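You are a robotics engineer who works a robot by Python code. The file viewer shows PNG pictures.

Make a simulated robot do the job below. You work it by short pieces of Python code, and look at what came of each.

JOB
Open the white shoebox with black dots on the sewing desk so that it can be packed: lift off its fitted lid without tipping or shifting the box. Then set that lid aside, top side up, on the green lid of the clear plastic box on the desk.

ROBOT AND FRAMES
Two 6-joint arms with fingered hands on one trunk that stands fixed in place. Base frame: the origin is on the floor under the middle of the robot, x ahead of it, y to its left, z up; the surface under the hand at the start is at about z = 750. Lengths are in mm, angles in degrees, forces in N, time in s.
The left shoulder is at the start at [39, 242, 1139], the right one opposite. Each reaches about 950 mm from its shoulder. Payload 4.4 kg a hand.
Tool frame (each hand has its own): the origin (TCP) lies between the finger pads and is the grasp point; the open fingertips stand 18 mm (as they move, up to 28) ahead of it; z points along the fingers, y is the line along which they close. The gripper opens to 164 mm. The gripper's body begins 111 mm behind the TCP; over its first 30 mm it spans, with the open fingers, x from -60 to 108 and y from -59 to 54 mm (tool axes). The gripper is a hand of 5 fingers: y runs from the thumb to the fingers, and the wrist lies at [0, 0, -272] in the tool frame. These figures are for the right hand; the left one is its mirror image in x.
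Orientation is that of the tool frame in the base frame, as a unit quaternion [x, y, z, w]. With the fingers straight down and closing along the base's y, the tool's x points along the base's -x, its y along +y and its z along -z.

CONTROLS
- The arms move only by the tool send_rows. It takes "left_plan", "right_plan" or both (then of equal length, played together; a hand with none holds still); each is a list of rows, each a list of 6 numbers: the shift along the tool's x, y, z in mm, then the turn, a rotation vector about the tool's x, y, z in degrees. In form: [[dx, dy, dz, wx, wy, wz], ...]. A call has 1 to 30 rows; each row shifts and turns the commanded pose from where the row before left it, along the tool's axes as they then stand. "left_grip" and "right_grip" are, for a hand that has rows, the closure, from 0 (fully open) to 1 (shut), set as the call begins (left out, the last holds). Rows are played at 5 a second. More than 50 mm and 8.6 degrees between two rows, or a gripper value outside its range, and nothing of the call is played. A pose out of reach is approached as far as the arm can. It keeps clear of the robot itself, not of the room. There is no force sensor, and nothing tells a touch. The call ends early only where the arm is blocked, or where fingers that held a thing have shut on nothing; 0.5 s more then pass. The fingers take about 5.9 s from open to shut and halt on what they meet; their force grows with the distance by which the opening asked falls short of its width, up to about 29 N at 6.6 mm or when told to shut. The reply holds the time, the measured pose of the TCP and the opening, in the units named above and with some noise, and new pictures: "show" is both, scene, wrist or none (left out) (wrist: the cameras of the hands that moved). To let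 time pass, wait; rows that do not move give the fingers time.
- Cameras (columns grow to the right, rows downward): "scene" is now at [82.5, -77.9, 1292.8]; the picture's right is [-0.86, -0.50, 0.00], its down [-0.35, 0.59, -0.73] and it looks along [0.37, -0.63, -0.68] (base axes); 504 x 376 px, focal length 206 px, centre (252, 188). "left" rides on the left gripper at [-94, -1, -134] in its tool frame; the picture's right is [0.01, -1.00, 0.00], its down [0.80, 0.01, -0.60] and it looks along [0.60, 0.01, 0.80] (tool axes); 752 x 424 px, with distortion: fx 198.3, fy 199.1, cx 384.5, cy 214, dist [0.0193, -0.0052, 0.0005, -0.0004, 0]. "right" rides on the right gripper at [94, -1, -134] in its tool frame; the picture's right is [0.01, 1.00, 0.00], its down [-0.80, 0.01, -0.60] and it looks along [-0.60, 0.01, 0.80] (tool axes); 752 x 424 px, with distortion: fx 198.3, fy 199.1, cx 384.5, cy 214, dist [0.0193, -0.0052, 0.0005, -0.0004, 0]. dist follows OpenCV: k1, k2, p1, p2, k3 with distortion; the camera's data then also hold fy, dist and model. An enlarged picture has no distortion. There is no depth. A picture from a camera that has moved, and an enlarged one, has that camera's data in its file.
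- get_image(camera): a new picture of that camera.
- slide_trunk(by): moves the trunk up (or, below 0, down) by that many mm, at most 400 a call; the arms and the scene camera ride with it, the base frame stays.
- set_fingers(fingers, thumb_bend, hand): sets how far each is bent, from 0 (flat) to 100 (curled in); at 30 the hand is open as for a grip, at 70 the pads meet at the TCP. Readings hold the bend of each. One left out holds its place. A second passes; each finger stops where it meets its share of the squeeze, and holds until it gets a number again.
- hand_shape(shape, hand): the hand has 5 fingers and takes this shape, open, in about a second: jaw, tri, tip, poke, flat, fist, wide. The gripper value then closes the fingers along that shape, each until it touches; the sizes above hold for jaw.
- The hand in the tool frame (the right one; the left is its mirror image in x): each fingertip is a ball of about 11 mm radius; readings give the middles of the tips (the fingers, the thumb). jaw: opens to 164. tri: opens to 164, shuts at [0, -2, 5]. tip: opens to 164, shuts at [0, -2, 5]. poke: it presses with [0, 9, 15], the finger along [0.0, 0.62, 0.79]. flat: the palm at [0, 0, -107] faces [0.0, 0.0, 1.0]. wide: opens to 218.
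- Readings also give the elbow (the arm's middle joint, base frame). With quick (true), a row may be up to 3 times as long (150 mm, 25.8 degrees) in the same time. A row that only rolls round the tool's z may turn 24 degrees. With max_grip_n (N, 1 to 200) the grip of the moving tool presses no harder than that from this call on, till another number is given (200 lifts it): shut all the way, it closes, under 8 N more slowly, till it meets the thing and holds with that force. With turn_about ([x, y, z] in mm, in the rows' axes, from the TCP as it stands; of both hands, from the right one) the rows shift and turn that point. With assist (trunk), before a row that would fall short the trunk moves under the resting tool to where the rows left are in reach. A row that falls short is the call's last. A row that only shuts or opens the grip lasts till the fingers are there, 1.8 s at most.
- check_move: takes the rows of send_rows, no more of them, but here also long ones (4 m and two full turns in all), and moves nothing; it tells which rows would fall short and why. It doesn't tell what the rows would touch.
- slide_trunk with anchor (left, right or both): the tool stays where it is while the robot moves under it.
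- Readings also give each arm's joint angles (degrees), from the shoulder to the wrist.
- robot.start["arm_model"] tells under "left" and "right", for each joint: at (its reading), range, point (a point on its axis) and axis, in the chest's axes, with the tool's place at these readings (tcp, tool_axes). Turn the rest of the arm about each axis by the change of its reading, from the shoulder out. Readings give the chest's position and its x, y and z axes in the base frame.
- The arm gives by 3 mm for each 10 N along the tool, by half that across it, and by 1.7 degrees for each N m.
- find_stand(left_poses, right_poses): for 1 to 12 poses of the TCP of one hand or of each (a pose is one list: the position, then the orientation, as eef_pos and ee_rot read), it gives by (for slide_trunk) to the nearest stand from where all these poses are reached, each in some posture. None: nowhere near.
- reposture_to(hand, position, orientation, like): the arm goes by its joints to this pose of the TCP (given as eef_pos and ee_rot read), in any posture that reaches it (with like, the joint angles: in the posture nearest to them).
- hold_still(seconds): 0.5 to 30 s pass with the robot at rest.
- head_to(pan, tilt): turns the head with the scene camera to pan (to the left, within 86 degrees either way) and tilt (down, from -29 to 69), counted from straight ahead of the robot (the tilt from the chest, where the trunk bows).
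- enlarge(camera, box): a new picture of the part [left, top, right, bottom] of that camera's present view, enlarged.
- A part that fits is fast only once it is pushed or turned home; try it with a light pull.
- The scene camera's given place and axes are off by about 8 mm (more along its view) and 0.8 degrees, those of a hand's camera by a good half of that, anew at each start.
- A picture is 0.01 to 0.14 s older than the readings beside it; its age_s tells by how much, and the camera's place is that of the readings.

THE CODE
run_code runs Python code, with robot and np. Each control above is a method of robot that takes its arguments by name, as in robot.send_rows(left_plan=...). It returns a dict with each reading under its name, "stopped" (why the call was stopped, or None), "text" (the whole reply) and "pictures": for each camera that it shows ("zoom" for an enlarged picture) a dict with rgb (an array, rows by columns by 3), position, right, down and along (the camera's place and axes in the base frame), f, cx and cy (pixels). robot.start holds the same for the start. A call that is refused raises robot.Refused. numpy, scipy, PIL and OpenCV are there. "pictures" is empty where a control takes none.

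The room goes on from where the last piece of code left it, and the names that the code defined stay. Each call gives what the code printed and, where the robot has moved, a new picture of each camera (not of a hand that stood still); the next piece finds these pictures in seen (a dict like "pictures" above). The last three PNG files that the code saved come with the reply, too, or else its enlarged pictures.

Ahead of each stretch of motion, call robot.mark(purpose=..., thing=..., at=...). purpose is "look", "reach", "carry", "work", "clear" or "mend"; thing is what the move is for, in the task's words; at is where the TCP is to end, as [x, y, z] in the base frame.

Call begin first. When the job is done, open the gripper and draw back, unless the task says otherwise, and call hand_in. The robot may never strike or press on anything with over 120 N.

Request:
begin()

```text
The code runs in /workdir/runs/start0.
clock: 0.0
left_eef_pos: [295.3, 336.4, 912.1]
left_ee_rot: [-0.001, 1.0, -0.001, 0.001]
left_gripper_width: 164.1
left_shape: jaw
left_bend: [30.0, 30.0]
left_fingertips: [[-43.0, 93.1, 6.5], [-13.5, 93.2, 6.3], [14.5, 93.4, 5.4], [42.9, 93.4, 5.8], [-0.5, -97.3, 2.6]]
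left_joint angles: [9.2, 102.7, 0.0, 143.5, -78.1, 82.9, -35.0]
left_elbow: [80.0, 587.1, 1218.3]
right_eef_pos: [413.1, -431.1, 1054.8]
right_ee_rot: [0.0, 1.0, 0.0, -0.001]
right_gripper_width: 164.0
right_shape: jaw
right_bend: [30.0, 30.0]
right_fingertips: [[43.0, 92.4, 6.8], [13.9, 93.0, 6.8], [-13.6, 93.1, 6.9], [-42.7, 93.2, 7.0], [-0.9, -96.5, 3.4]]
right_joint angles: [-3.2, 141.6, 0.0, 105.6, -40.6, 71.3, 99.2]
right_elbow: [93.6, -464.2, 1412.3]
trunk travel left (down, up): [-392.0, 350.0]
chest position: [19.8, 1.1, 1139.5]
chest axes: [[0.998, 0.0002, -0.0634], [-0.0002, 1.0, -0.0002], [0.0634, 0.0002, 0.998]]
head pan, tilt: [-59.7, 43.0]
at 0 s; pictures: scene, right, left
```

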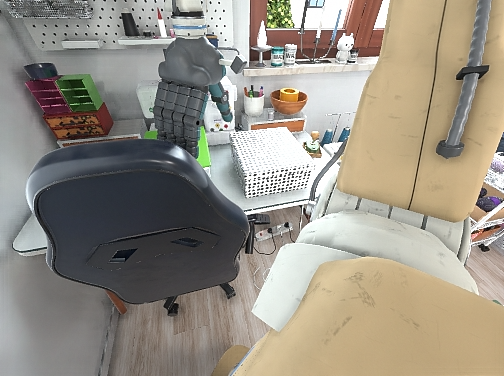

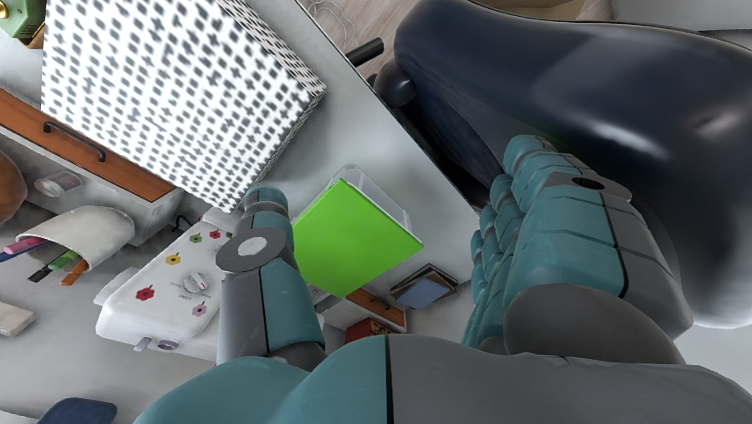

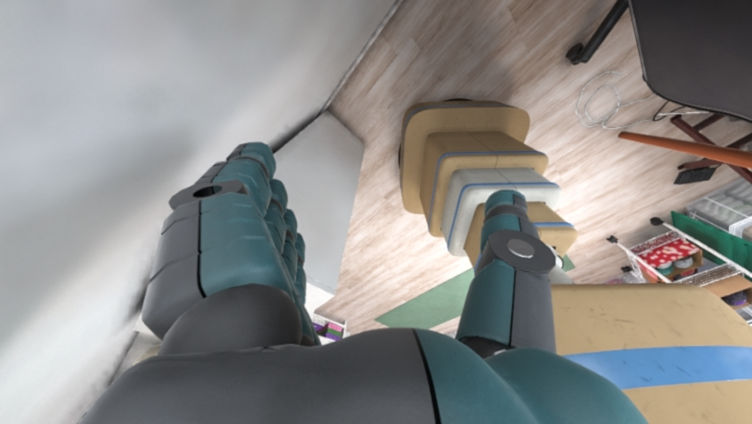

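```python
import numpy as np, json
from PIL import Image
s=robot.start
print(s.keys())
for k,v in s.items():
    if k not in('pictures','text'): print(k, v)
for k,p in s['pictures'].items():
    print(k,{a:(b if a!='rgb' else b.shape) for a,b in p.items()})
z=robot.enlarge(camera='scene',box=[130,90,340,240])
print({a:(b if a!='rgb' else b.shape) for a,b in z['pictures']['zoom'].items()})
z1=z['pictures']['zoom']
z=robot.enlarge(camera='scene',box=[220,115,330,210])
z2=z['pictures']['zoom']
```

```text
dict_keys(['stopped', 'text', 'clock', 'left_eef_pos', 'left_ee_rot', 'left_gripper_width', 'left_shape', 'left_bend', 'left_fingertips', 'left_joint angles', 'left_elbow', 'right_eef_pos', 'right_ee_rot', 'right_gripper_width', 'right_shape', 'right_bend', 'right_fingertips', 'right_joint angles', 'right_elbow', 'trunk travel left (down, up)', 'chest position', 'chest axes', 'head pan, tilt', 'pictures', 'arm_model'])
stopped None
clock 0.0
left_eef_pos [295.3, 336.4, 912.1]
left_ee_rot [-0.001, 1.0, -0.001, 0.001]
left_gripper_width 164.1
left_shape jaw
left_bend [30.0, 30.0]
left_fingertips [[-43.0, 93.1, 6.5], [-13.5, 93.2, 6.3], [14.5, 93.4, 5.4], [42.9, 93.4, 5.8], [-0.5, -97.3, 2.6]]
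left_joint angles [9.2, 102.7, 0.0, 143.5, -78.1, 82.9, -35.0]
left_elbow [80.0, 587.1, 1218.3]
right_eef_pos [413.1, -431.1, 1054.8]
right_ee_rot [0.0, 1.0, 0.0, -0.001]
right_gripper_width 164.0
right_shape jaw
right_bend [30.0, 30.0]
right_fingertips [[43.0, 92.4, 6.8], [13.9, 93.0, 6.8], [-13.6, 93.1, 6.9], [-42.7, 93.2, 7.0], [-0.9, -96.5, 3.4]]
right_joint angles [-3.2, 141.6, 0.0, 105.6, -40.6, 71.3, 99.2]
right_elbow [93.6, -464.2, 1412.3]
trunk travel left (down, up) [-392.0, 350.0]
chest position [19.8, 1.1, 1139.5]
chest axes [[0.998, 0.0002, -0.0634], [-0.0002, 1.0, -0.0002], [0.0634, 0.0002, 0.998]]
head pan, tilt [-59.7, 43.0]
arm_model {'left': {'at': [9.22, 102.71, 0.0, 143.53, -78.14, 82.92, -35.03], 'range': [[-66.0, 170.0], [-23.0, 147.0], [0.0, 0.0], [2.0, 144.0], [-164.0, 164.0], [-115.0, 115.0], [-172.0, 172.0]], 'point': [[15.4, 170.2, 0.9], [18.8, 242.1, 1.2], [20.1, 345.5, 24.7], [53.4, 585.4, 84.3], [138.3, 517.3, 83.4], [266.4, 337.0, 64.6], [270.1, 337.0, 9.8]], 'axis': [[0.0012, -0.9553, -0.2957], [0.9865, -0.0474, 0.1569], [0.0, 0.0, 0.0], [0.1635, 0.2164, -0.9625], [-0.5771, 0.8123, 0.0846], [0.8167, 0.5745, 0.0544], [-0.0667, 0.0004, 0.9978]], 'slides': [False, False, False, False, False, False, False], 'tcp': [284.5, 336.9, -206.7], 'tool_axes': [[-0.9978, -0.0007, -0.0667], [-0.0007, 1.0, -0.0004], [0.0667, -0.0004, -0.9978]]}, 'right': {'at': [-3.17, 141.61, 0.0, 105.65, -40.58, 71.28, 99.22], 'range': [[-66.0, 170.0], [-23.0, 147.0], [0.0, 0.0], [2.0, 144.0], [-164.0, 164.0], [-115.0, 115.0], [-172.0, 172.0]], 'point': [[15.4, -170.6, 0.9], [14.2, -242.6, 0.9], [17.2, -308.5, 83.9], [55.0, -462.9, 276.2], [163.8, -465.6, 272.1], [375.5, -431.9, 214.8], [379.2, -431.9, 159.9]], 'axis': [[-0.0012, -0.9554, 0.2953], [-0.9987, 0.0163, 0.0489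], [0.0, 0.0, 0.0], [0.0431, 0.7833, 0.6202], [0.9541, 0.1519, -0.2582], [-0.1601, 0.987, -0.0108], [0.0664, -0.0001, -0.9978]], 'slides': [False, False, False, False, False, False, False], 'tcp': [393.6, -431.9, -56.6], 'tool_axes': [[-0.9978, -0.0002, -0.0664], [-0.0002, 1.0, -0.0001], [0.0664, -0.0001, -0.9978]]}}
scene {'position': array([  82.5,  -77.9, 1292.8]), 'right': array([-0.8633, -0.5046,  0.0035]), 'down': array([-0.3469,  0.5885, -0.7303]), 'along': array([ 0.3665, -0.6317, -0.6831]), 'f': 206.2, 'cx': 252.0, 'cy': 188.0, 'age_s': 0.052, 'rgb': (376, 504, 3)}
right {'position': array([ 317.6, -432.3, 1188.9]), 'right': array([-1.210e-02,  9.999e-01, -1.000e-04]), 'down': array([0.8009, 0.0097, 0.5987]), 'along': array([ 0.5987,  0.0071, -0.8009]), 'f': 198.3, 'cx': 384.5, 'cy': 214.0, 'fy': 199.1, 'dist': array([ 0.0193, -0.0052,  0.0005, -0.0004,  0.    ]), 'model': 'radial', 'age_s': 0.047, 'rgb': (424, 752, 3)}
left {'position': array([ 389. ,  337.3, 1045.2]), 'right': array([-0.0094, -0.9999,  0.0021]), 'down': array([-0.799 ,  0.0087,  0.6013]), 'along': array([-0.6012,  0.004 , -0.799 ]), 'f': 198.3, 'cx': 384.5, 'cy': 214.0, 'fy': 199.1, 'dist': array([ 0.0193, -0.0052,  0.0005, -0.0004,  0.    ]), 'model': 'radial', 'age_s': 0.038, 'rgb': (424, 752, 3)}
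{'position': array([  82.5,  -77.9, 1292.8]), 'right': array([-0.8633, -0.5046,  0.0035]), 'down': array([-0.3469,  0.5885, -0.7303]), 'along': array([ 0.3665, -0.6317, -0.6831]), 'f': 494.9, 'cx': 292.8, 'cy': 243.2, 'age_s': 0.052, 'rgb': (376, 504, 3)}
at 0 s; pictures: 002_zoom.png, 003_zoom.png
```

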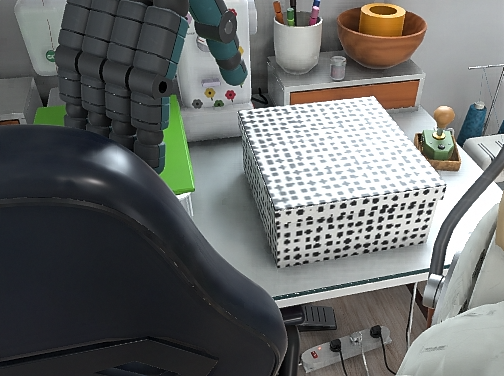

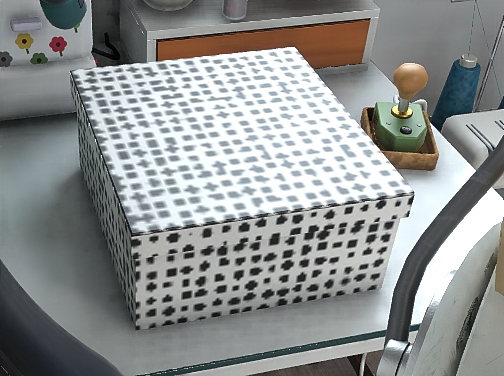

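```python
from scipy.spatial.transform import Rotation as Rot
import cv2
def save(p,name,scale=1):
    im=Image.fromarray(p['rgb'] if isinstance(p,dict) else p)
    if scale!=1: im=im.resize((int(im.width*scale),int(im.height*scale)),Image.LANCZOS)
    im.save(name)
def ray(p,u,v):
    fx=p['f'];fy=p.get('fy',fx)
    if p.get('dist') is not None:
        K=np.array([[fx,0,p['cx']],[0,fy,p['cy']],[0,0,1.]])
        x,y=cv2.undistortPoints(np.array([[[u,v]]],float),K,np.array(p['dist'],float))[0,0]
    else: x,y=(u-p['cx'])/fx,(v-p['cy'])/fy
    d=p['right']*x+p['down']*y+p['along']
    return np.array(p['position']),d/np.linalg.norm(d)
def proj(p,X):
    d=np.array(X,float)-p['position']
    x=d@p['right']/(d@p['along']);y=d@p['down']/(d@p['along'])
    if p.get('dist') is not None:
        k1,k2,p1,p2,k3=p['dist'];r2=x*x+y*y;k=1+k1*r2+k2*r2**2+k3*r2**3
        x,y=x*k+2*p1*x*y+p2*(r2+2*x*x),y*k+p1*(r2+2*y*y)+2*p2*x*y
    return np.array([p['cx']+p['f']*x,p['cy']+p.get('fy',p['f'])*y])
def onz(p,u,v,z):
    o,d=ray(p,u,v);return o+d*(z-o[2])/d[2]
def tri(*obs):
    A=np.zeros((3,3));b=np.zeros(3);rs=[]
    for p,u,v in obs:
        o,d=ray(p,u,v);M=np.eye(3)-np.outer(d,d);A+=M;b+=M@o;rs.append((o,M))
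    X=np.linalg.solve(A,b)
    return X.round(1),[round(float(np.linalg.norm(M@(X-o))),1) for o,M in rs]
def zoom(cam,box):
    return robot.enlarge(camera=cam,box=box)['pictures']['zoom']
r1=zoom('right',[20,0,400,230]); r2=zoom('right',[250,140,480,310]); r3=zoom('right',[230,30,390,130])
save(r1,'a.png',1.5);save(r2,'b.png',1.5);save(r3,'c.png',1.5)
for r in (r1,r2,r3): print({a:(b if a!='rgb' else b.shape) for a,b in r.items()})
```

```text
{'position': array([ 317.6, -432.3, 1188.9]), 'right': array([-1.210e-02,  9.999e-01, -1.000e-04]), 'down': array([0.8009, 0.0097, 0.5987]), 'along': array([ 0.5987,  0.0071, -0.8009]), 'f': 354.6, 'cx': 696.4, 'cy': 392.1, 'age_s': 0.047, 'rgb': (421, 752, 3)}
{'position': array([ 317.6, -432.3, 1188.9]), 'right': array([-1.210e-02,  9.999e-01, -1.000e-04]), 'down': array([0.8009, 0.0097, 0.5987]), 'along': array([ 0.5987,  0.0071, -0.8009]), 'f': 494.5, 'cx': 423.5, 'cy': 183.3, 'age_s': 0.047, 'rgb': (421, 752, 3)}
{'position': array([ 317.6, -432.3, 1188.9]), 'right': array([-1.210e-02,  9.999e-01, -1.000e-04]), 'down': array([0.8009, 0.0097, 0.5987]), 'along': array([ 0.5987,  0.0071, -0.8009]), 'f': 846.6, 'cx': 689.8, 'cy': 774.0, 'age_s': 0.047, 'rgb': (421, 752, 3)}
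at 0 s; pictures: a.png, b.png, c.png
```

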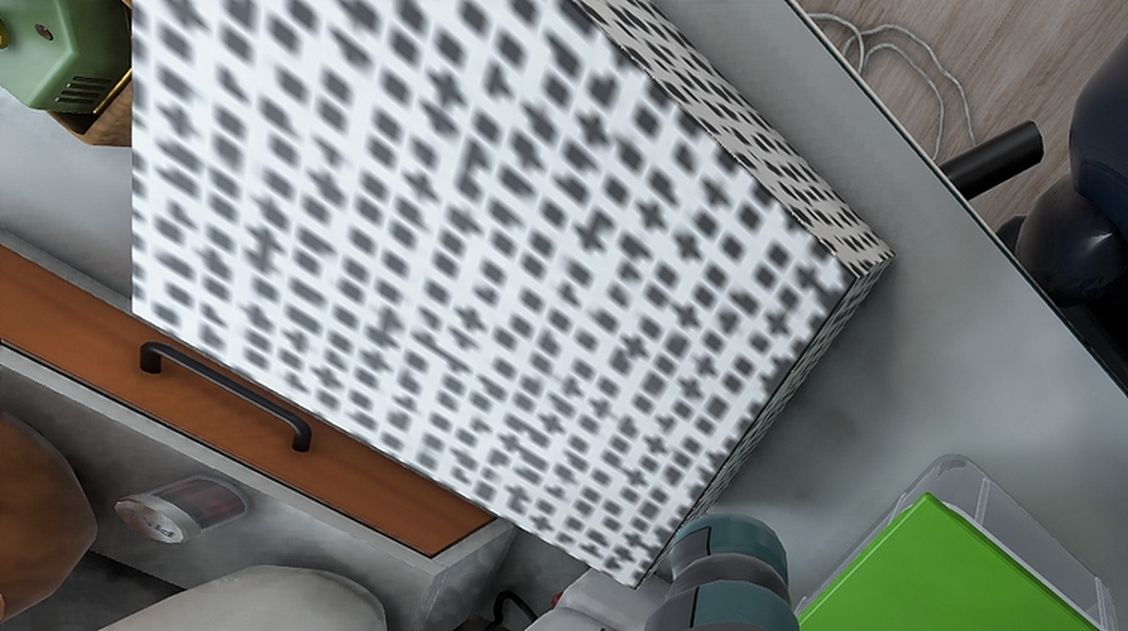

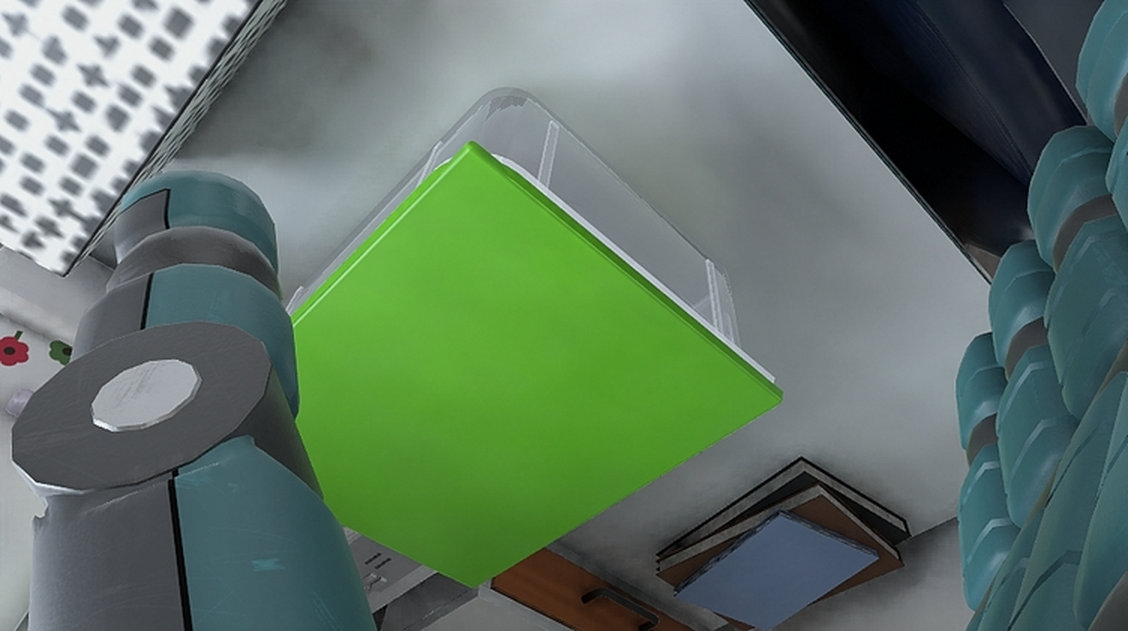

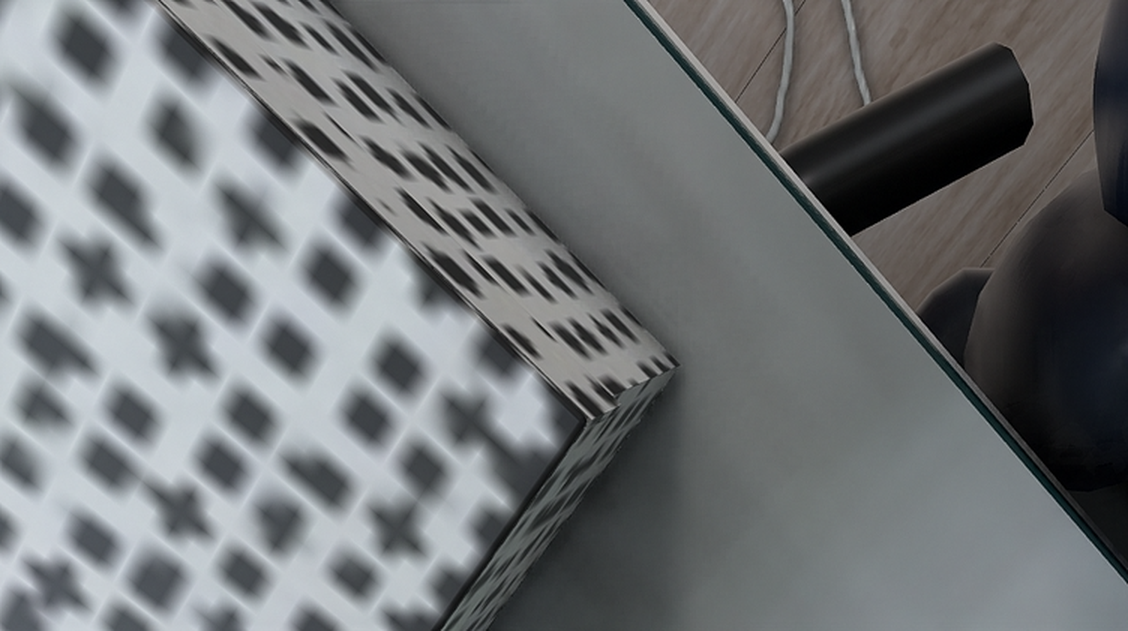

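```python
A=tri((z2,132,232),(r3,585/1.5,420/1.5));B=tri((z2,70,70),(r1,635/1.5,588/1.5));C=tri((z2,295,46),(r1,133/1.5,313/1.5));Ab=tri((z2,136,329),(r3,679/1.5,366/1.5))
print(A,B,C,Ab)
zt=np.mean([A[0][2],B[0][2],C[0][2]])
P=[onz(z2,*uv,zt) for uv in [(132,232),(70,70),(295,46),(414,193)]]
print(np.round(P,1),[np.linalg.norm(P[i]-P[i-1]) for i in range(4)])
G=tri((z1,194,188),(r2,471/1.5,144/1.5));print(G)
for uv in [(471,144),(783,398),(478,590),(295,325)]: print(onz(r2,uv[0]/1.5,uv[1]/1.5,G[0][2]))
for uv in [(194,188),(177,97),(36,108)]: print(onz(z1,*uv,G[0][2]))
z3=zoom('scene',[238,150,322,213]);save(z3,'a.png',2)
z4=zoom('scene',[135,110,235,185]);save(z4,'b.png',2)
save(s['pictures']['scene'],'c.png',2)
```

```text
(array([ 362. , -526.8,  864.6]), [7.9, 7.9]) (array([ 587. , -757.1,  843.6]), [8.3, 8.3]) (array([ 378. , -896.4,  876. ]), [10.7, 10.7]) (array([ 362.8, -532.5,  743.5]), [9.0, 9.0])
[[ 370.  -524.6  861.4]
 [ 574.2 -726.7  861.4]
 [ 386.7 -903.   861.4]
 [ 183.5 -698.2  861.4]] [np.float64(254.7347402355702), np.float64(287.28746278145024), np.float64(257.4543567953304), np.float64(288.48159005335685)]
(array([ 490.7, -508.1,  859.7]), [6.3, 6.3])
[ 484.63299618 -510.7445963   859.7       ]
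[ 659.72755014 -334.75989593  859.7       ]
[ 884.61158383 -553.21264797  859.7       ]
[ 602.57302959 -627.49889473  859.7       ]
[ 497.76505028 -506.87329443  859.7       ]
[ 703.20582407 -713.87091218  859.7       ]
[ 893.74916117 -551.3550589   859.7       ]
at 0 s; pictures: a.png, b.png, c.png
```

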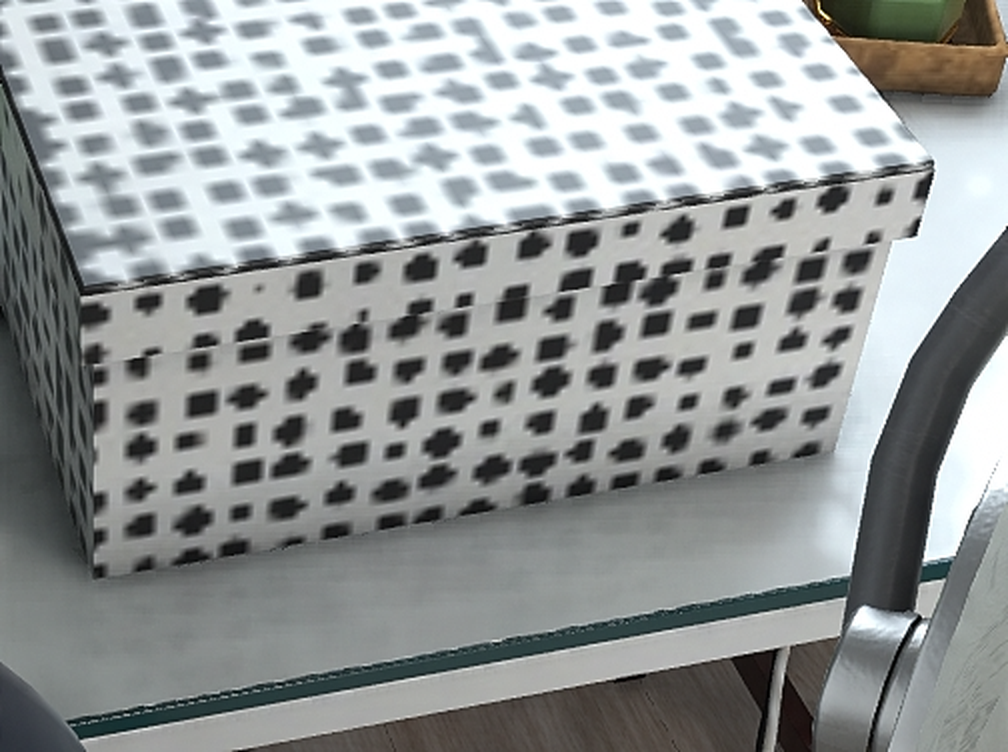

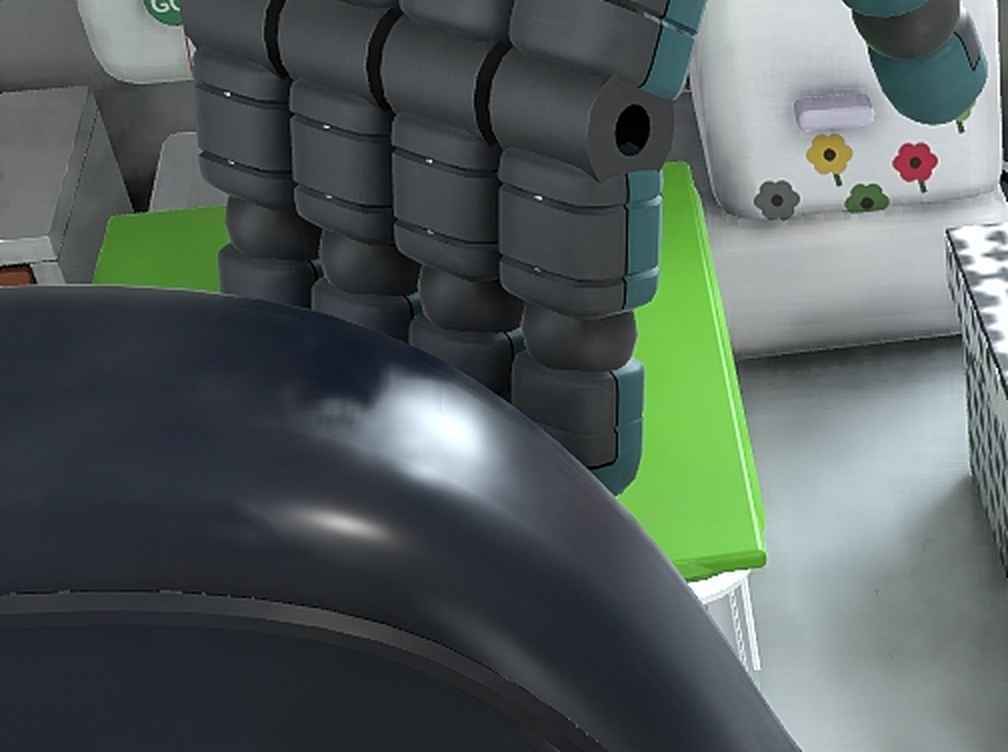

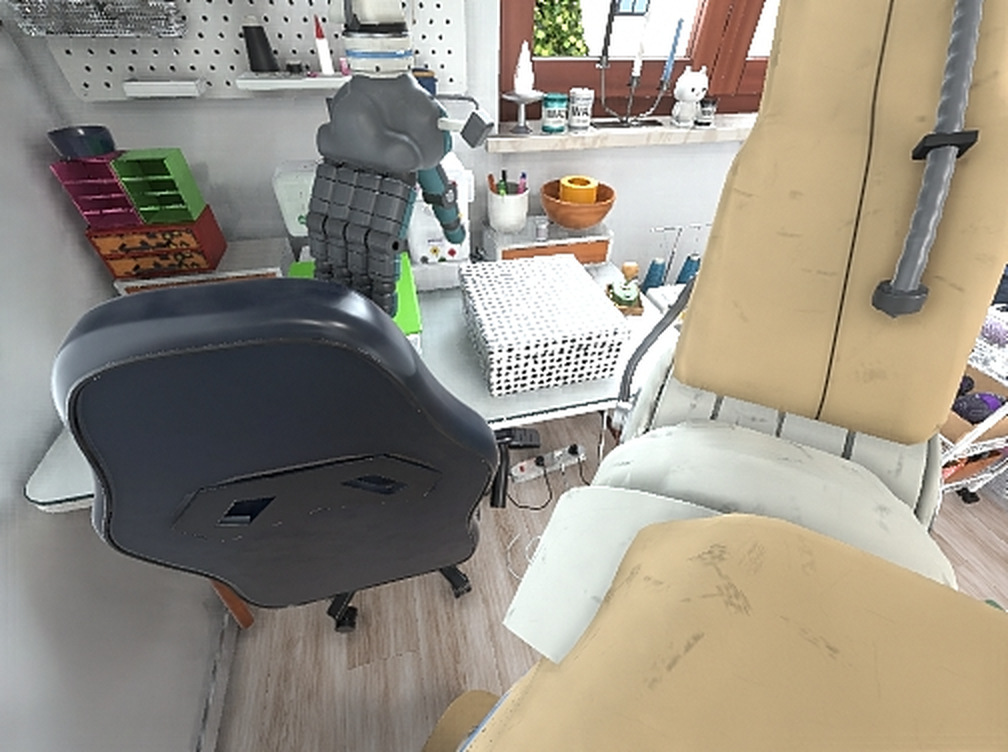

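```python
am=s['arm_model']['right']
AT=np.array(am['at']);RG=np.array(am['range']);PT=np.array(am['point']);AX=np.array(am['axis'])
print(am['tool_axes'])
def fk_chest(q):
    R=np.eye(3);t=np.zeros(3);pts=[]
    for i in range(7):
        pts.append(R@PT[i]+t)
        if i==2: continue
        Ri=Rot.from_rotvec(AX[i]/np.linalg.norm(AX[i])*np.radians(q[i]-AT[i])).as_matrix()
        t=R@(PT[i]-Ri@PT[i])+t;R=R@Ri
    return R@np.array(am['tcp'])+t,R@np.array(am['tool_axes']).T,np.array(pts)
def fk(q,cp,ca):
    p,R,pts=fk_chest(q);Cm=np.array(ca).T
    return Cm@p+cp,Cm@R,pts@Cm.T+cp
print(fk(s['right_joint angles'],np.array(s['chest position']),s['chest axes']))
def toolR(yaw,pitch,fingers_up=True):
    a,t=np.radians(yaw),np.radians(pitch)
    z=np.array([np.cos(a)*np.cos(t),np.sin(a)*np.cos(t),-np.sin(t)])
    y=np.array([np.cos(a)*np.sin(t),np.sin(a)*np.sin(t),np.cos(t)])*(1 if fingers_up else -1)
    return np.column_stack([np.cross(y,z),y,z])
def pose(p,R): return list(map(float,p))+list(map(float,Rot.from_matrix(R).as_quat()))
for up,th in ((True,10),(False,20)):
    for ps in ([pose([272,-610,850],toolR(-45,th,up))],[pose([230,-568,860],toolR(-45,th,up))],[pose([560,-464,875],toolR(-25,th,up))]):
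        print(up,robot.find_stand(right_poses=ps)['text'])
f1=zoom('right',[225,170,315,250]);f2=zoom('right',[450,120,600,260]);f3=zoom('scene',[165,75,249,138])
save(f1,'a.png',1.3);save(f2,'b.png',1.3);save(f3,'c.png',2)
```

```text
[[-0.9978, -0.0002, -0.0664], [-0.0002, 1.0, -0.0001], [0.0664, -0.0001, -0.9978]]
(array([ 409.20518633, -431.08409027, 1058.14310515]), array([[-1.00001450e+00, -1.54053049e-04,  2.90105670e-03],
       [-1.61771948e-04,  9.99999891e-01, -5.78482241e-04],
       [-2.90102875e-03, -5.78549909e-04, -1.00001432e+00]]), array([[  35.26038   , -169.49674   , 1139.45596   ],
       [  34.06610516, -241.49679571, 1139.54770249],
       [  42.36512528, -307.39460209, 1222.18974756],
       [  92.37962244, -461.7883862 , 1411.68931051],
       [ 200.70273217, -464.5435261 , 1400.72005168],
       [ 408.37687263, -430.95392489, 1330.14790667],
       [ 408.58300302, -430.98027097, 1275.12311017]]))
True by: 0.0
True by: 0.0
True by: 0.0
False by: 0.0
False by: 100.0
False by: 0.0
at 0 s; pictures: scene, a.png, b.png, c.png
```

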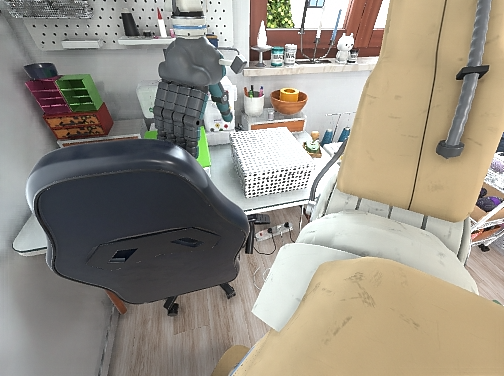

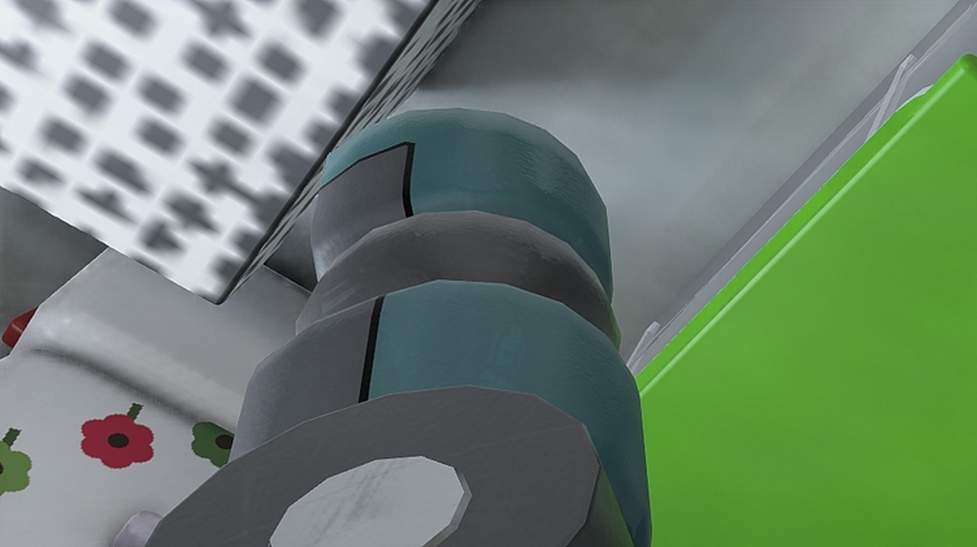

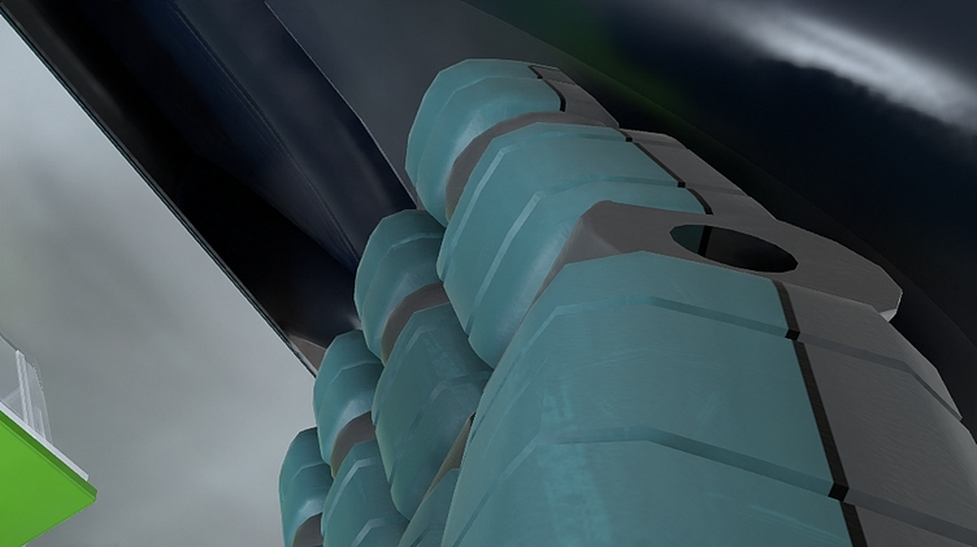

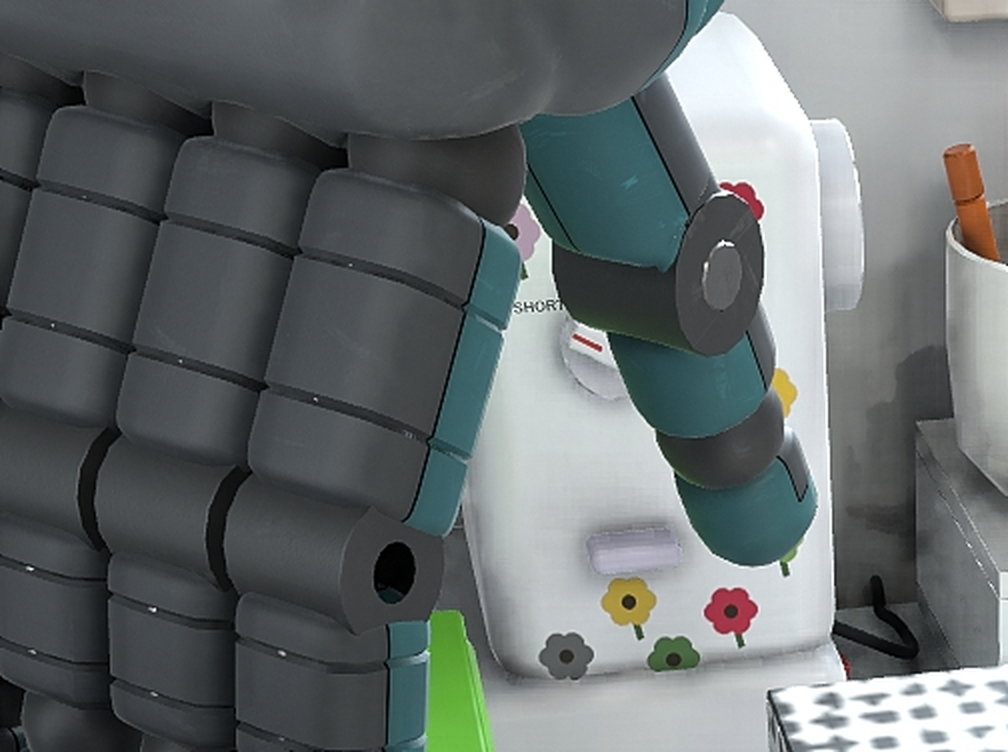

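```python
c1=zoom('scene',[10,125,280,325]);c2=robot.get_image(camera='right')['pictures']['right']
def gam(p,g=0.6): return (255*(p['rgb']/255.)**g).astype(np.uint8)
save(gam(c1),'a.png',2);save(gam(c2),'b.png',2)
```

```text
at 0 s; pictures: a.png, b.png
```

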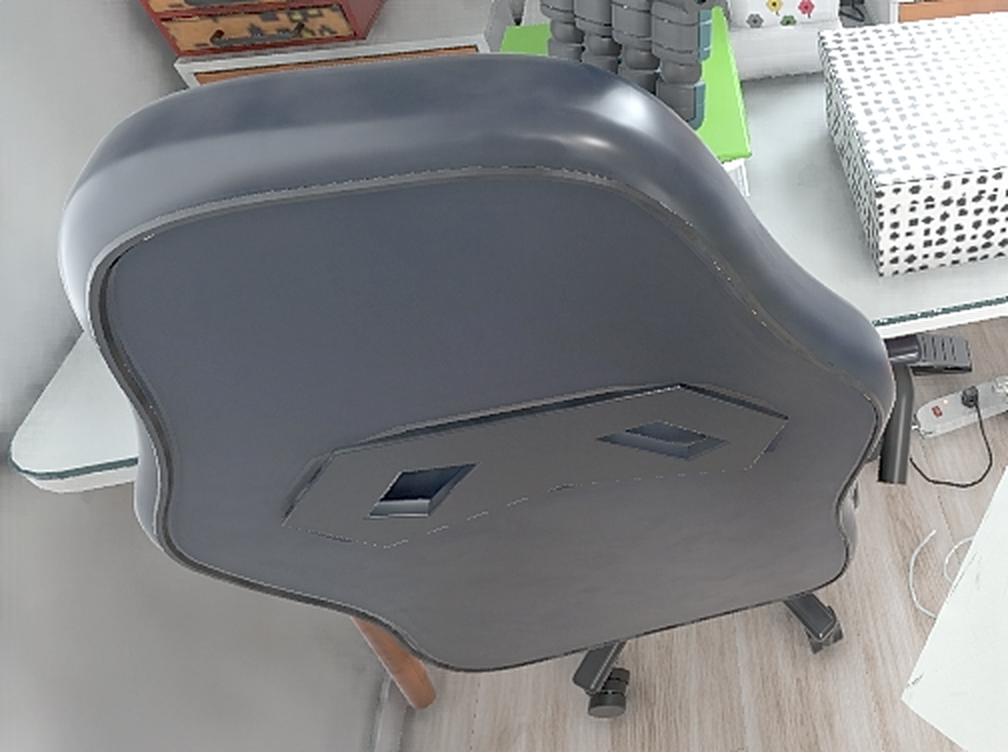

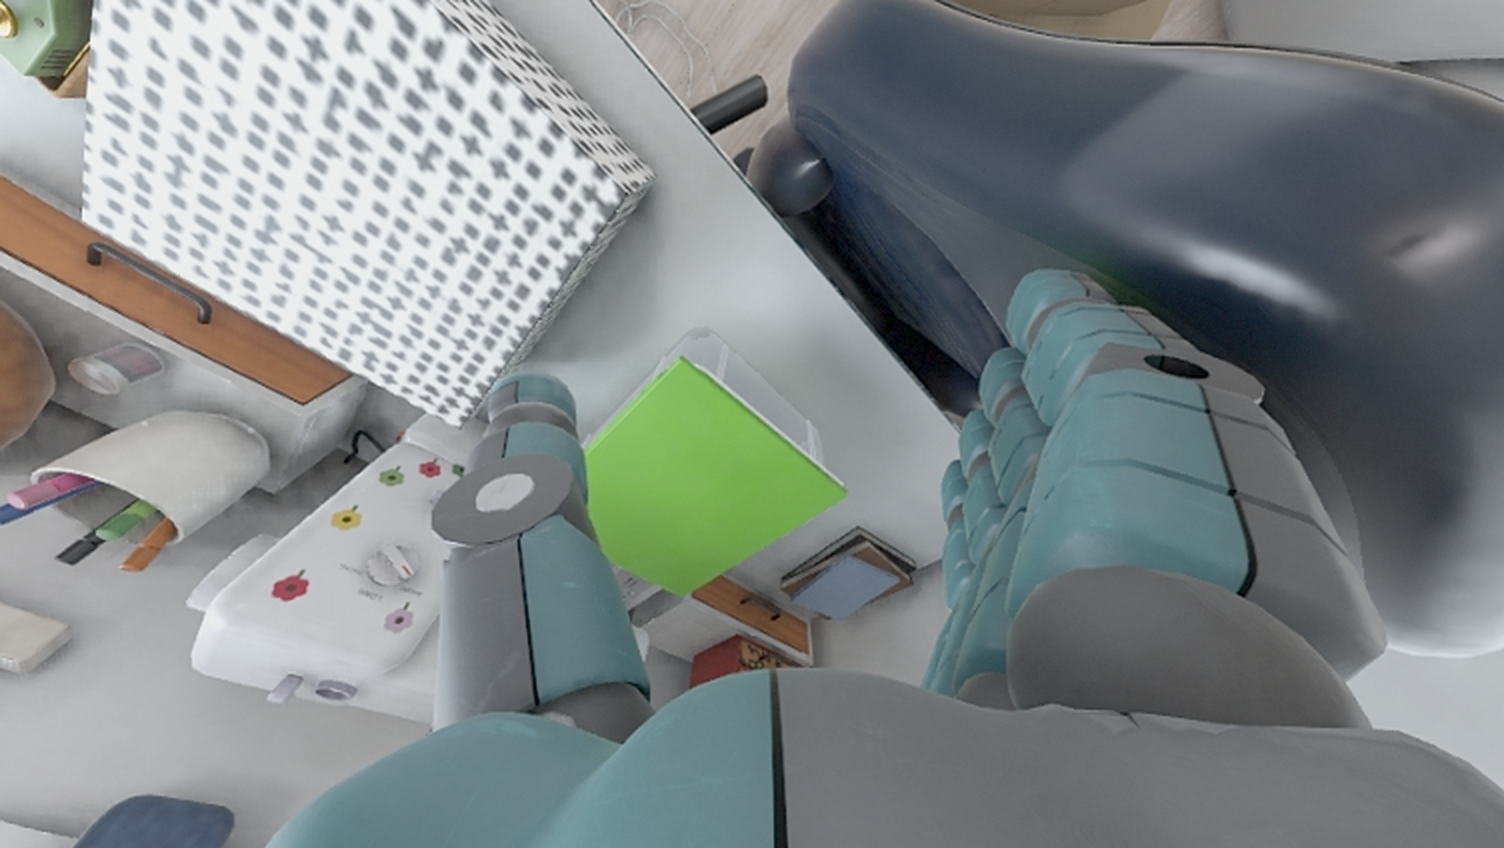

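```python
sil1=np.array([(58,255),(65,200),(100,140),(150,103),(230,78),(350,62),(480,54),(570,60),(630,82),(690,130),(735,185),(775,245),(830,290),(875,325),(893,365),(893,410),(862,480),(855,540),(840,585),(640,637),(480,672),(430,660),(350,615),(190,575),(140,530),(135,430),(85,340)])/2
sil2=np.array([(788,90),(800,50),(835,0),(870,-60),(930,0),(1060,30),(1240,44),(1400,64),(1504,92),(1800,200),(1800,600),(1504,650),(1440,660),(1380,640),(1200,560),(980,400),(880,290),(830,200),(800,140)])/2
def projN(p,X):
    d=X-p['position'];w=d@p['along']
    x=d@p['right']/w;y=d@p['down']/w
    if p.get('dist') is not None:
        k1,k2,p1,p2,k3=p['dist'];r2=np.minimum(x*x+y*y,4.5);k=1+k1*r2+k2*r2**2
        x,y=x*k+2*p1*x*y+p2*(r2+2*x*x),y*k+p1*(r2+2*y*y)+2*p2*x*y
    return np.stack([p['cx']+p['f']*x,p['cy']+p.get('fy',p['f'])*y],-1),w
def inpoly(uv,poly):
    m=np.zeros((1400,1800),np.uint8);cv2.fillPoly(m,[np.round(poly+400).astype(np.int32)],1)
    i=np.round(uv+400).astype(int);ok=(i[:,0]>=0)&(i[:,0]<1800)&(i[:,1]>=0)&(i[:,1]<1400)
    r=np.zeros(len(uv),bool);r[ok]=m[i[ok,1],i[ok,0]]>0;return r
g=np.stack(np.meshgrid(np.arange(100,800,6.),np.arange(-600,200,6.),np.arange(800,1251,50.),indexing='ij'),-1).reshape(-1,3)
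u1,w1=projN(c1,g);u2,w2=projN(c2,g)
H=g[inpoly(u1,sil1)&inpoly(u2,sil2)&(w1>0)&(w2>0)]
def topview():
    im=np.full((1100,1000,3),255,np.uint8)
    for x in range(0,1000,100):
        cv2.line(im,tv((x,100)),tv((x,-1000)),(220,220,220));cv2.putText(im,str(x),tv((x,80)),0,0.4,(0,0,0))
    for y in range(-1000,100,100):
        cv2.line(im,tv((-50,y)),tv((950,y)),(220,220,220));cv2.putText(im,str(y),tv((-45,y)),0,0.4,(0,0,0))
    return im
def tv(p): return (int(p[0]+50),int(100-p[1]))
im=topview()
for k,zz in enumerate(np.arange(800,1251,50.)):
    col=[int(c) for c in cv2.applyColorMap(np.array([[k*28]],np.uint8),cv2.COLORMAP_JET)[0,0][::-1]]
    h=H[H[:,2]==zz]
    if len(h):
        hull=cv2.convexHull(np.array([tv(p) for p in h]));cv2.polylines(im,[hull],True,col,2);cv2.putText(im,str(zz),(850,100+20*k),0,0.5,col,2)
cv2.polylines(im,[np.array([tv(p) for p in P])],True,(0,0,0),2)
cv2.polylines(im,[np.array([tv(p) for p in [(490,-508),(662,-335),(888,-552),(703,-714)]])],True,(0,160,0),2)
save(im,'a.png')
```

```text
at 0 s; pictures: a.png
```

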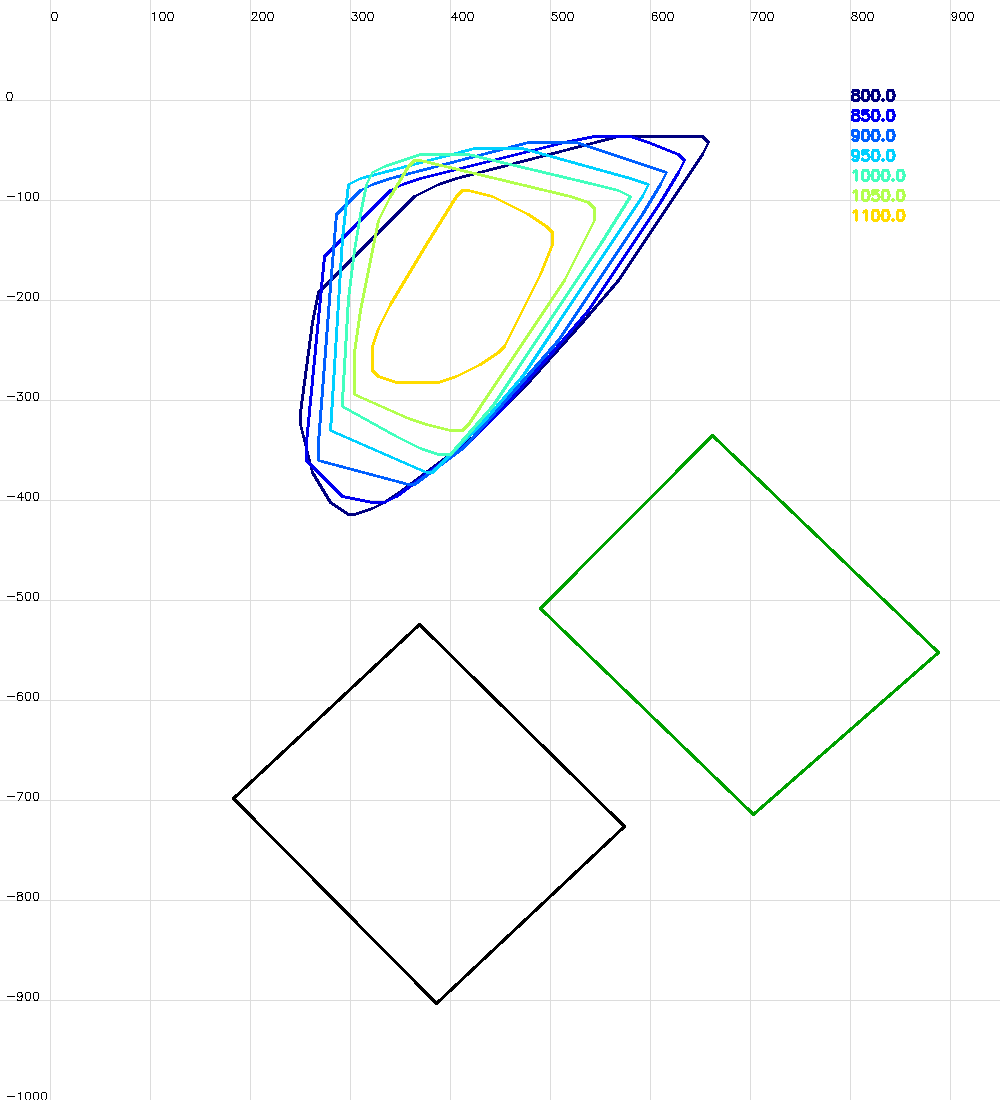

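```python
from scipy.optimize import least_squares
IDX=[0,1,3,4,5,6]
def ik(p,R,q0,cp,ca):
    def f(x):
        q=np.zeros(7);q[IDX]=x
        pp,RR,_=fk(q,cp,ca)
        return np.r_[pp-p,300*Rot.from_matrix(RR@R.T).as_rotvec()]
    x0=np.clip(np.array(q0,float)[IDX],RG[IDX,0]+.01,RG[IDX,1]-.01)
    r=least_squares(f,x0,bounds=(RG[IDX,0],RG[IDX,1]),max_nfev=60)
    q=np.zeros(7);q[IDX]=r.x
    return q,np.linalg.norm(r.fun)
rng=np.random.default_rng(0)
def allik(p,R,cp,ca,n=14):
    out=[]
    for k in range(n):
        q,e=ik(np.array(p,float),R,rng.uniform(RG[:,0],RG[:,1]),cp,ca)
        if e<1 and not any(np.abs(q-o).max()<2 for o in out): out.append(q)
    return out
cp0=np.array(s['chest position']);ca0=s['chest axes']
np.set_printoptions(suppress=True,precision=1,linewidth=160)
for dz in (0,150,300):
  for up,th in ((False,20),(True,10)):
    for nm,p,R in (('pre',[240,-578,850],toolR(-45,th,up)),('grasp',[272,-610,850],toolR(-45,th,up)),('place',[550,-505,895],toolR(-7,th+4,up))):
        for q in allik(p,R,cp0+[0,0,dz],ca0,8):
            pts=fk(q,cp0+[0,0,dz],ca0)[2]
            print(dz,up,nm,q,'elbow',pts[3],'wrist',pts[5])
print(tri((z4,916/2,162/2),(c2,430/2,469/2)),tri((f3,742/2,203/2),(c2,290/2,586/2)))
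```

```text
0 False grasp [-65.7  95.9   0.  139.7 -31.7 -82.9 -40.7] elbow [ -30.6 -585.8 1203.9] wrist [  91.3 -429.2  943. ]
0 False place [ -17.8   82.3    0.   121.9    6.2  -33.8 -101.3] elbow [   9.8 -592.3 1092. ] wrist [ 303.4 -474.7 1005.7]
0 True pre [-58.8  50.3   0.  139.2 -57.8 -64.  111.1] elbow [-225.9 -476.3 1049.9] wrist [  50.6 -388.6  897.2]
0 True grasp [-54.8  61.5   0.  135.2 -50.3 -68.8 116. ] elbow [-175.4 -525.5 1070. ] wrist [  82.6 -420.6  897.2]
0 True place [-18.7  70.8   0.  120.5 -14.4 -30.2  84.9] elbow [ -16.1 -574.8 1028.2] wrist [ 288.  -472.8  960.8]
150 False pre [-48.6  30.    0.  120.9 122.2  42.8 102.4] elbow [-231.  -388.4 1095.1] wrist [  59.2 -397.3  943.1]
150 False pre [-48.6  30.    0.  120.9 -57.8 -42.8 -77.6] elbow [-231.  -388.4 1095. ] wrist [  59.3 -397.2  943. ]
150 False grasp [-43.8  37.    0.  117.4 -51.5 -45.2 -77.1] elbow [-199.5 -431.4 1094.3] wrist [  91.3 -429.2  943. ]
150 False grasp [-43.8  37.    0.  117.4 128.5  45.2 103. ] elbow [-199.5 -431.5 1094.4] wrist [  91.2 -429.3  943.1]
150 True pre [-46.3  22.9   0.  113.   97.3  41.  -61. ] elbow [-226.9 -351.3 1067.8] wrist [  50.6 -388.6  897.2]
150 True pre [-46.3  22.9   0.  113.  -82.7 -41.  119. ] elbow [-226.9 -351.3 1067.7] wrist [  50.6 -388.6  897.2]
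150 True grasp [-41.5  29.1   0.  109.9 -75.1 -42.9 117. ] elbow [-198.9 -392.5 1062.7] wrist [  82.6 -420.6  897.2]
150 True grasp [-41.5  29.2   0.  109.9 104.9  42.9 -62.9] elbow [-199.  -392.5 1062.8] wrist [  82.6 -420.6  897.2]
150 True place [ -13.8   41.     0.   101.6  161.8   12.  -119.7] elbow [ -32.7 -472.7 1028.6] wrist [ 288.  -472.9  960.8]
150 True place [-13.8  41.    0.  101.6 -18.1 -12.   60.2] elbow [ -32.7 -472.7 1028.6] wrist [ 288.  -472.8  960.8]
300 False pre [-35.5  17.6   0.   89.6 -90.4 -33.1 -51.3] elbow [-174.2 -333.1 1163.9] wrist [  59.3 -397.2  943. ]
300 False pre [-35.5  17.6   0.   89.6  89.6  33.1 128.7] elbow [-174.3 -333.1 1164. ] wrist [  59.3 -397.3  943.1]
300 False grasp [-31.   22.    0.   86.3  95.9  32.8 126.4] elbow [-147.5 -362.9 1157.6] wrist [  91.3 -429.3  943.1]
300 False grasp [-30.9  22.    0.   86.3 -84.1 -32.8 -53.7] elbow [-147.5 -362.9 1157.6] wrist [  91.3 -429.2  943. ]
300 False place [  -6.4   30.2    0.    79.6 -144.2    5.6   -4.2] elbow [   6.7 -419.6 1133.8] wrist [ 303.4 -474.7 1005.6]
300 True pre [ -31.5   14.8    0.    78.4 -113.2  -42.6  148.8] elbow [-152.1 -319.9 1145.5] wrist [  50.6 -388.6  897.2]
300 True grasp [-27.1  18.7   0.   75.2  71.6  41.3 -32.5] elbow [-125.8 -346.7 1139.2] wrist [  82.6 -420.6  897.3]
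300 True grasp [ -27.    18.7    0.    75.2 -108.4  -41.3  147.5] elbow [-125.8 -346.6 1139.2] wrist [  82.6 -420.6  897.2]
300 True place [-5.4 27.1  0.  71.  10.4 11.9 18.3] elbow [  12.6 -403.  1124.3] wrist [ 288.  -472.8  960.8]
(array([ 684.6, -864.9,  803.4]), [7.8, 7.8]) (array([ 752.5, -978.2,  925.5]), [4.3, 4.3])
at 0 s; pictures: none, as the robot has not moved
```

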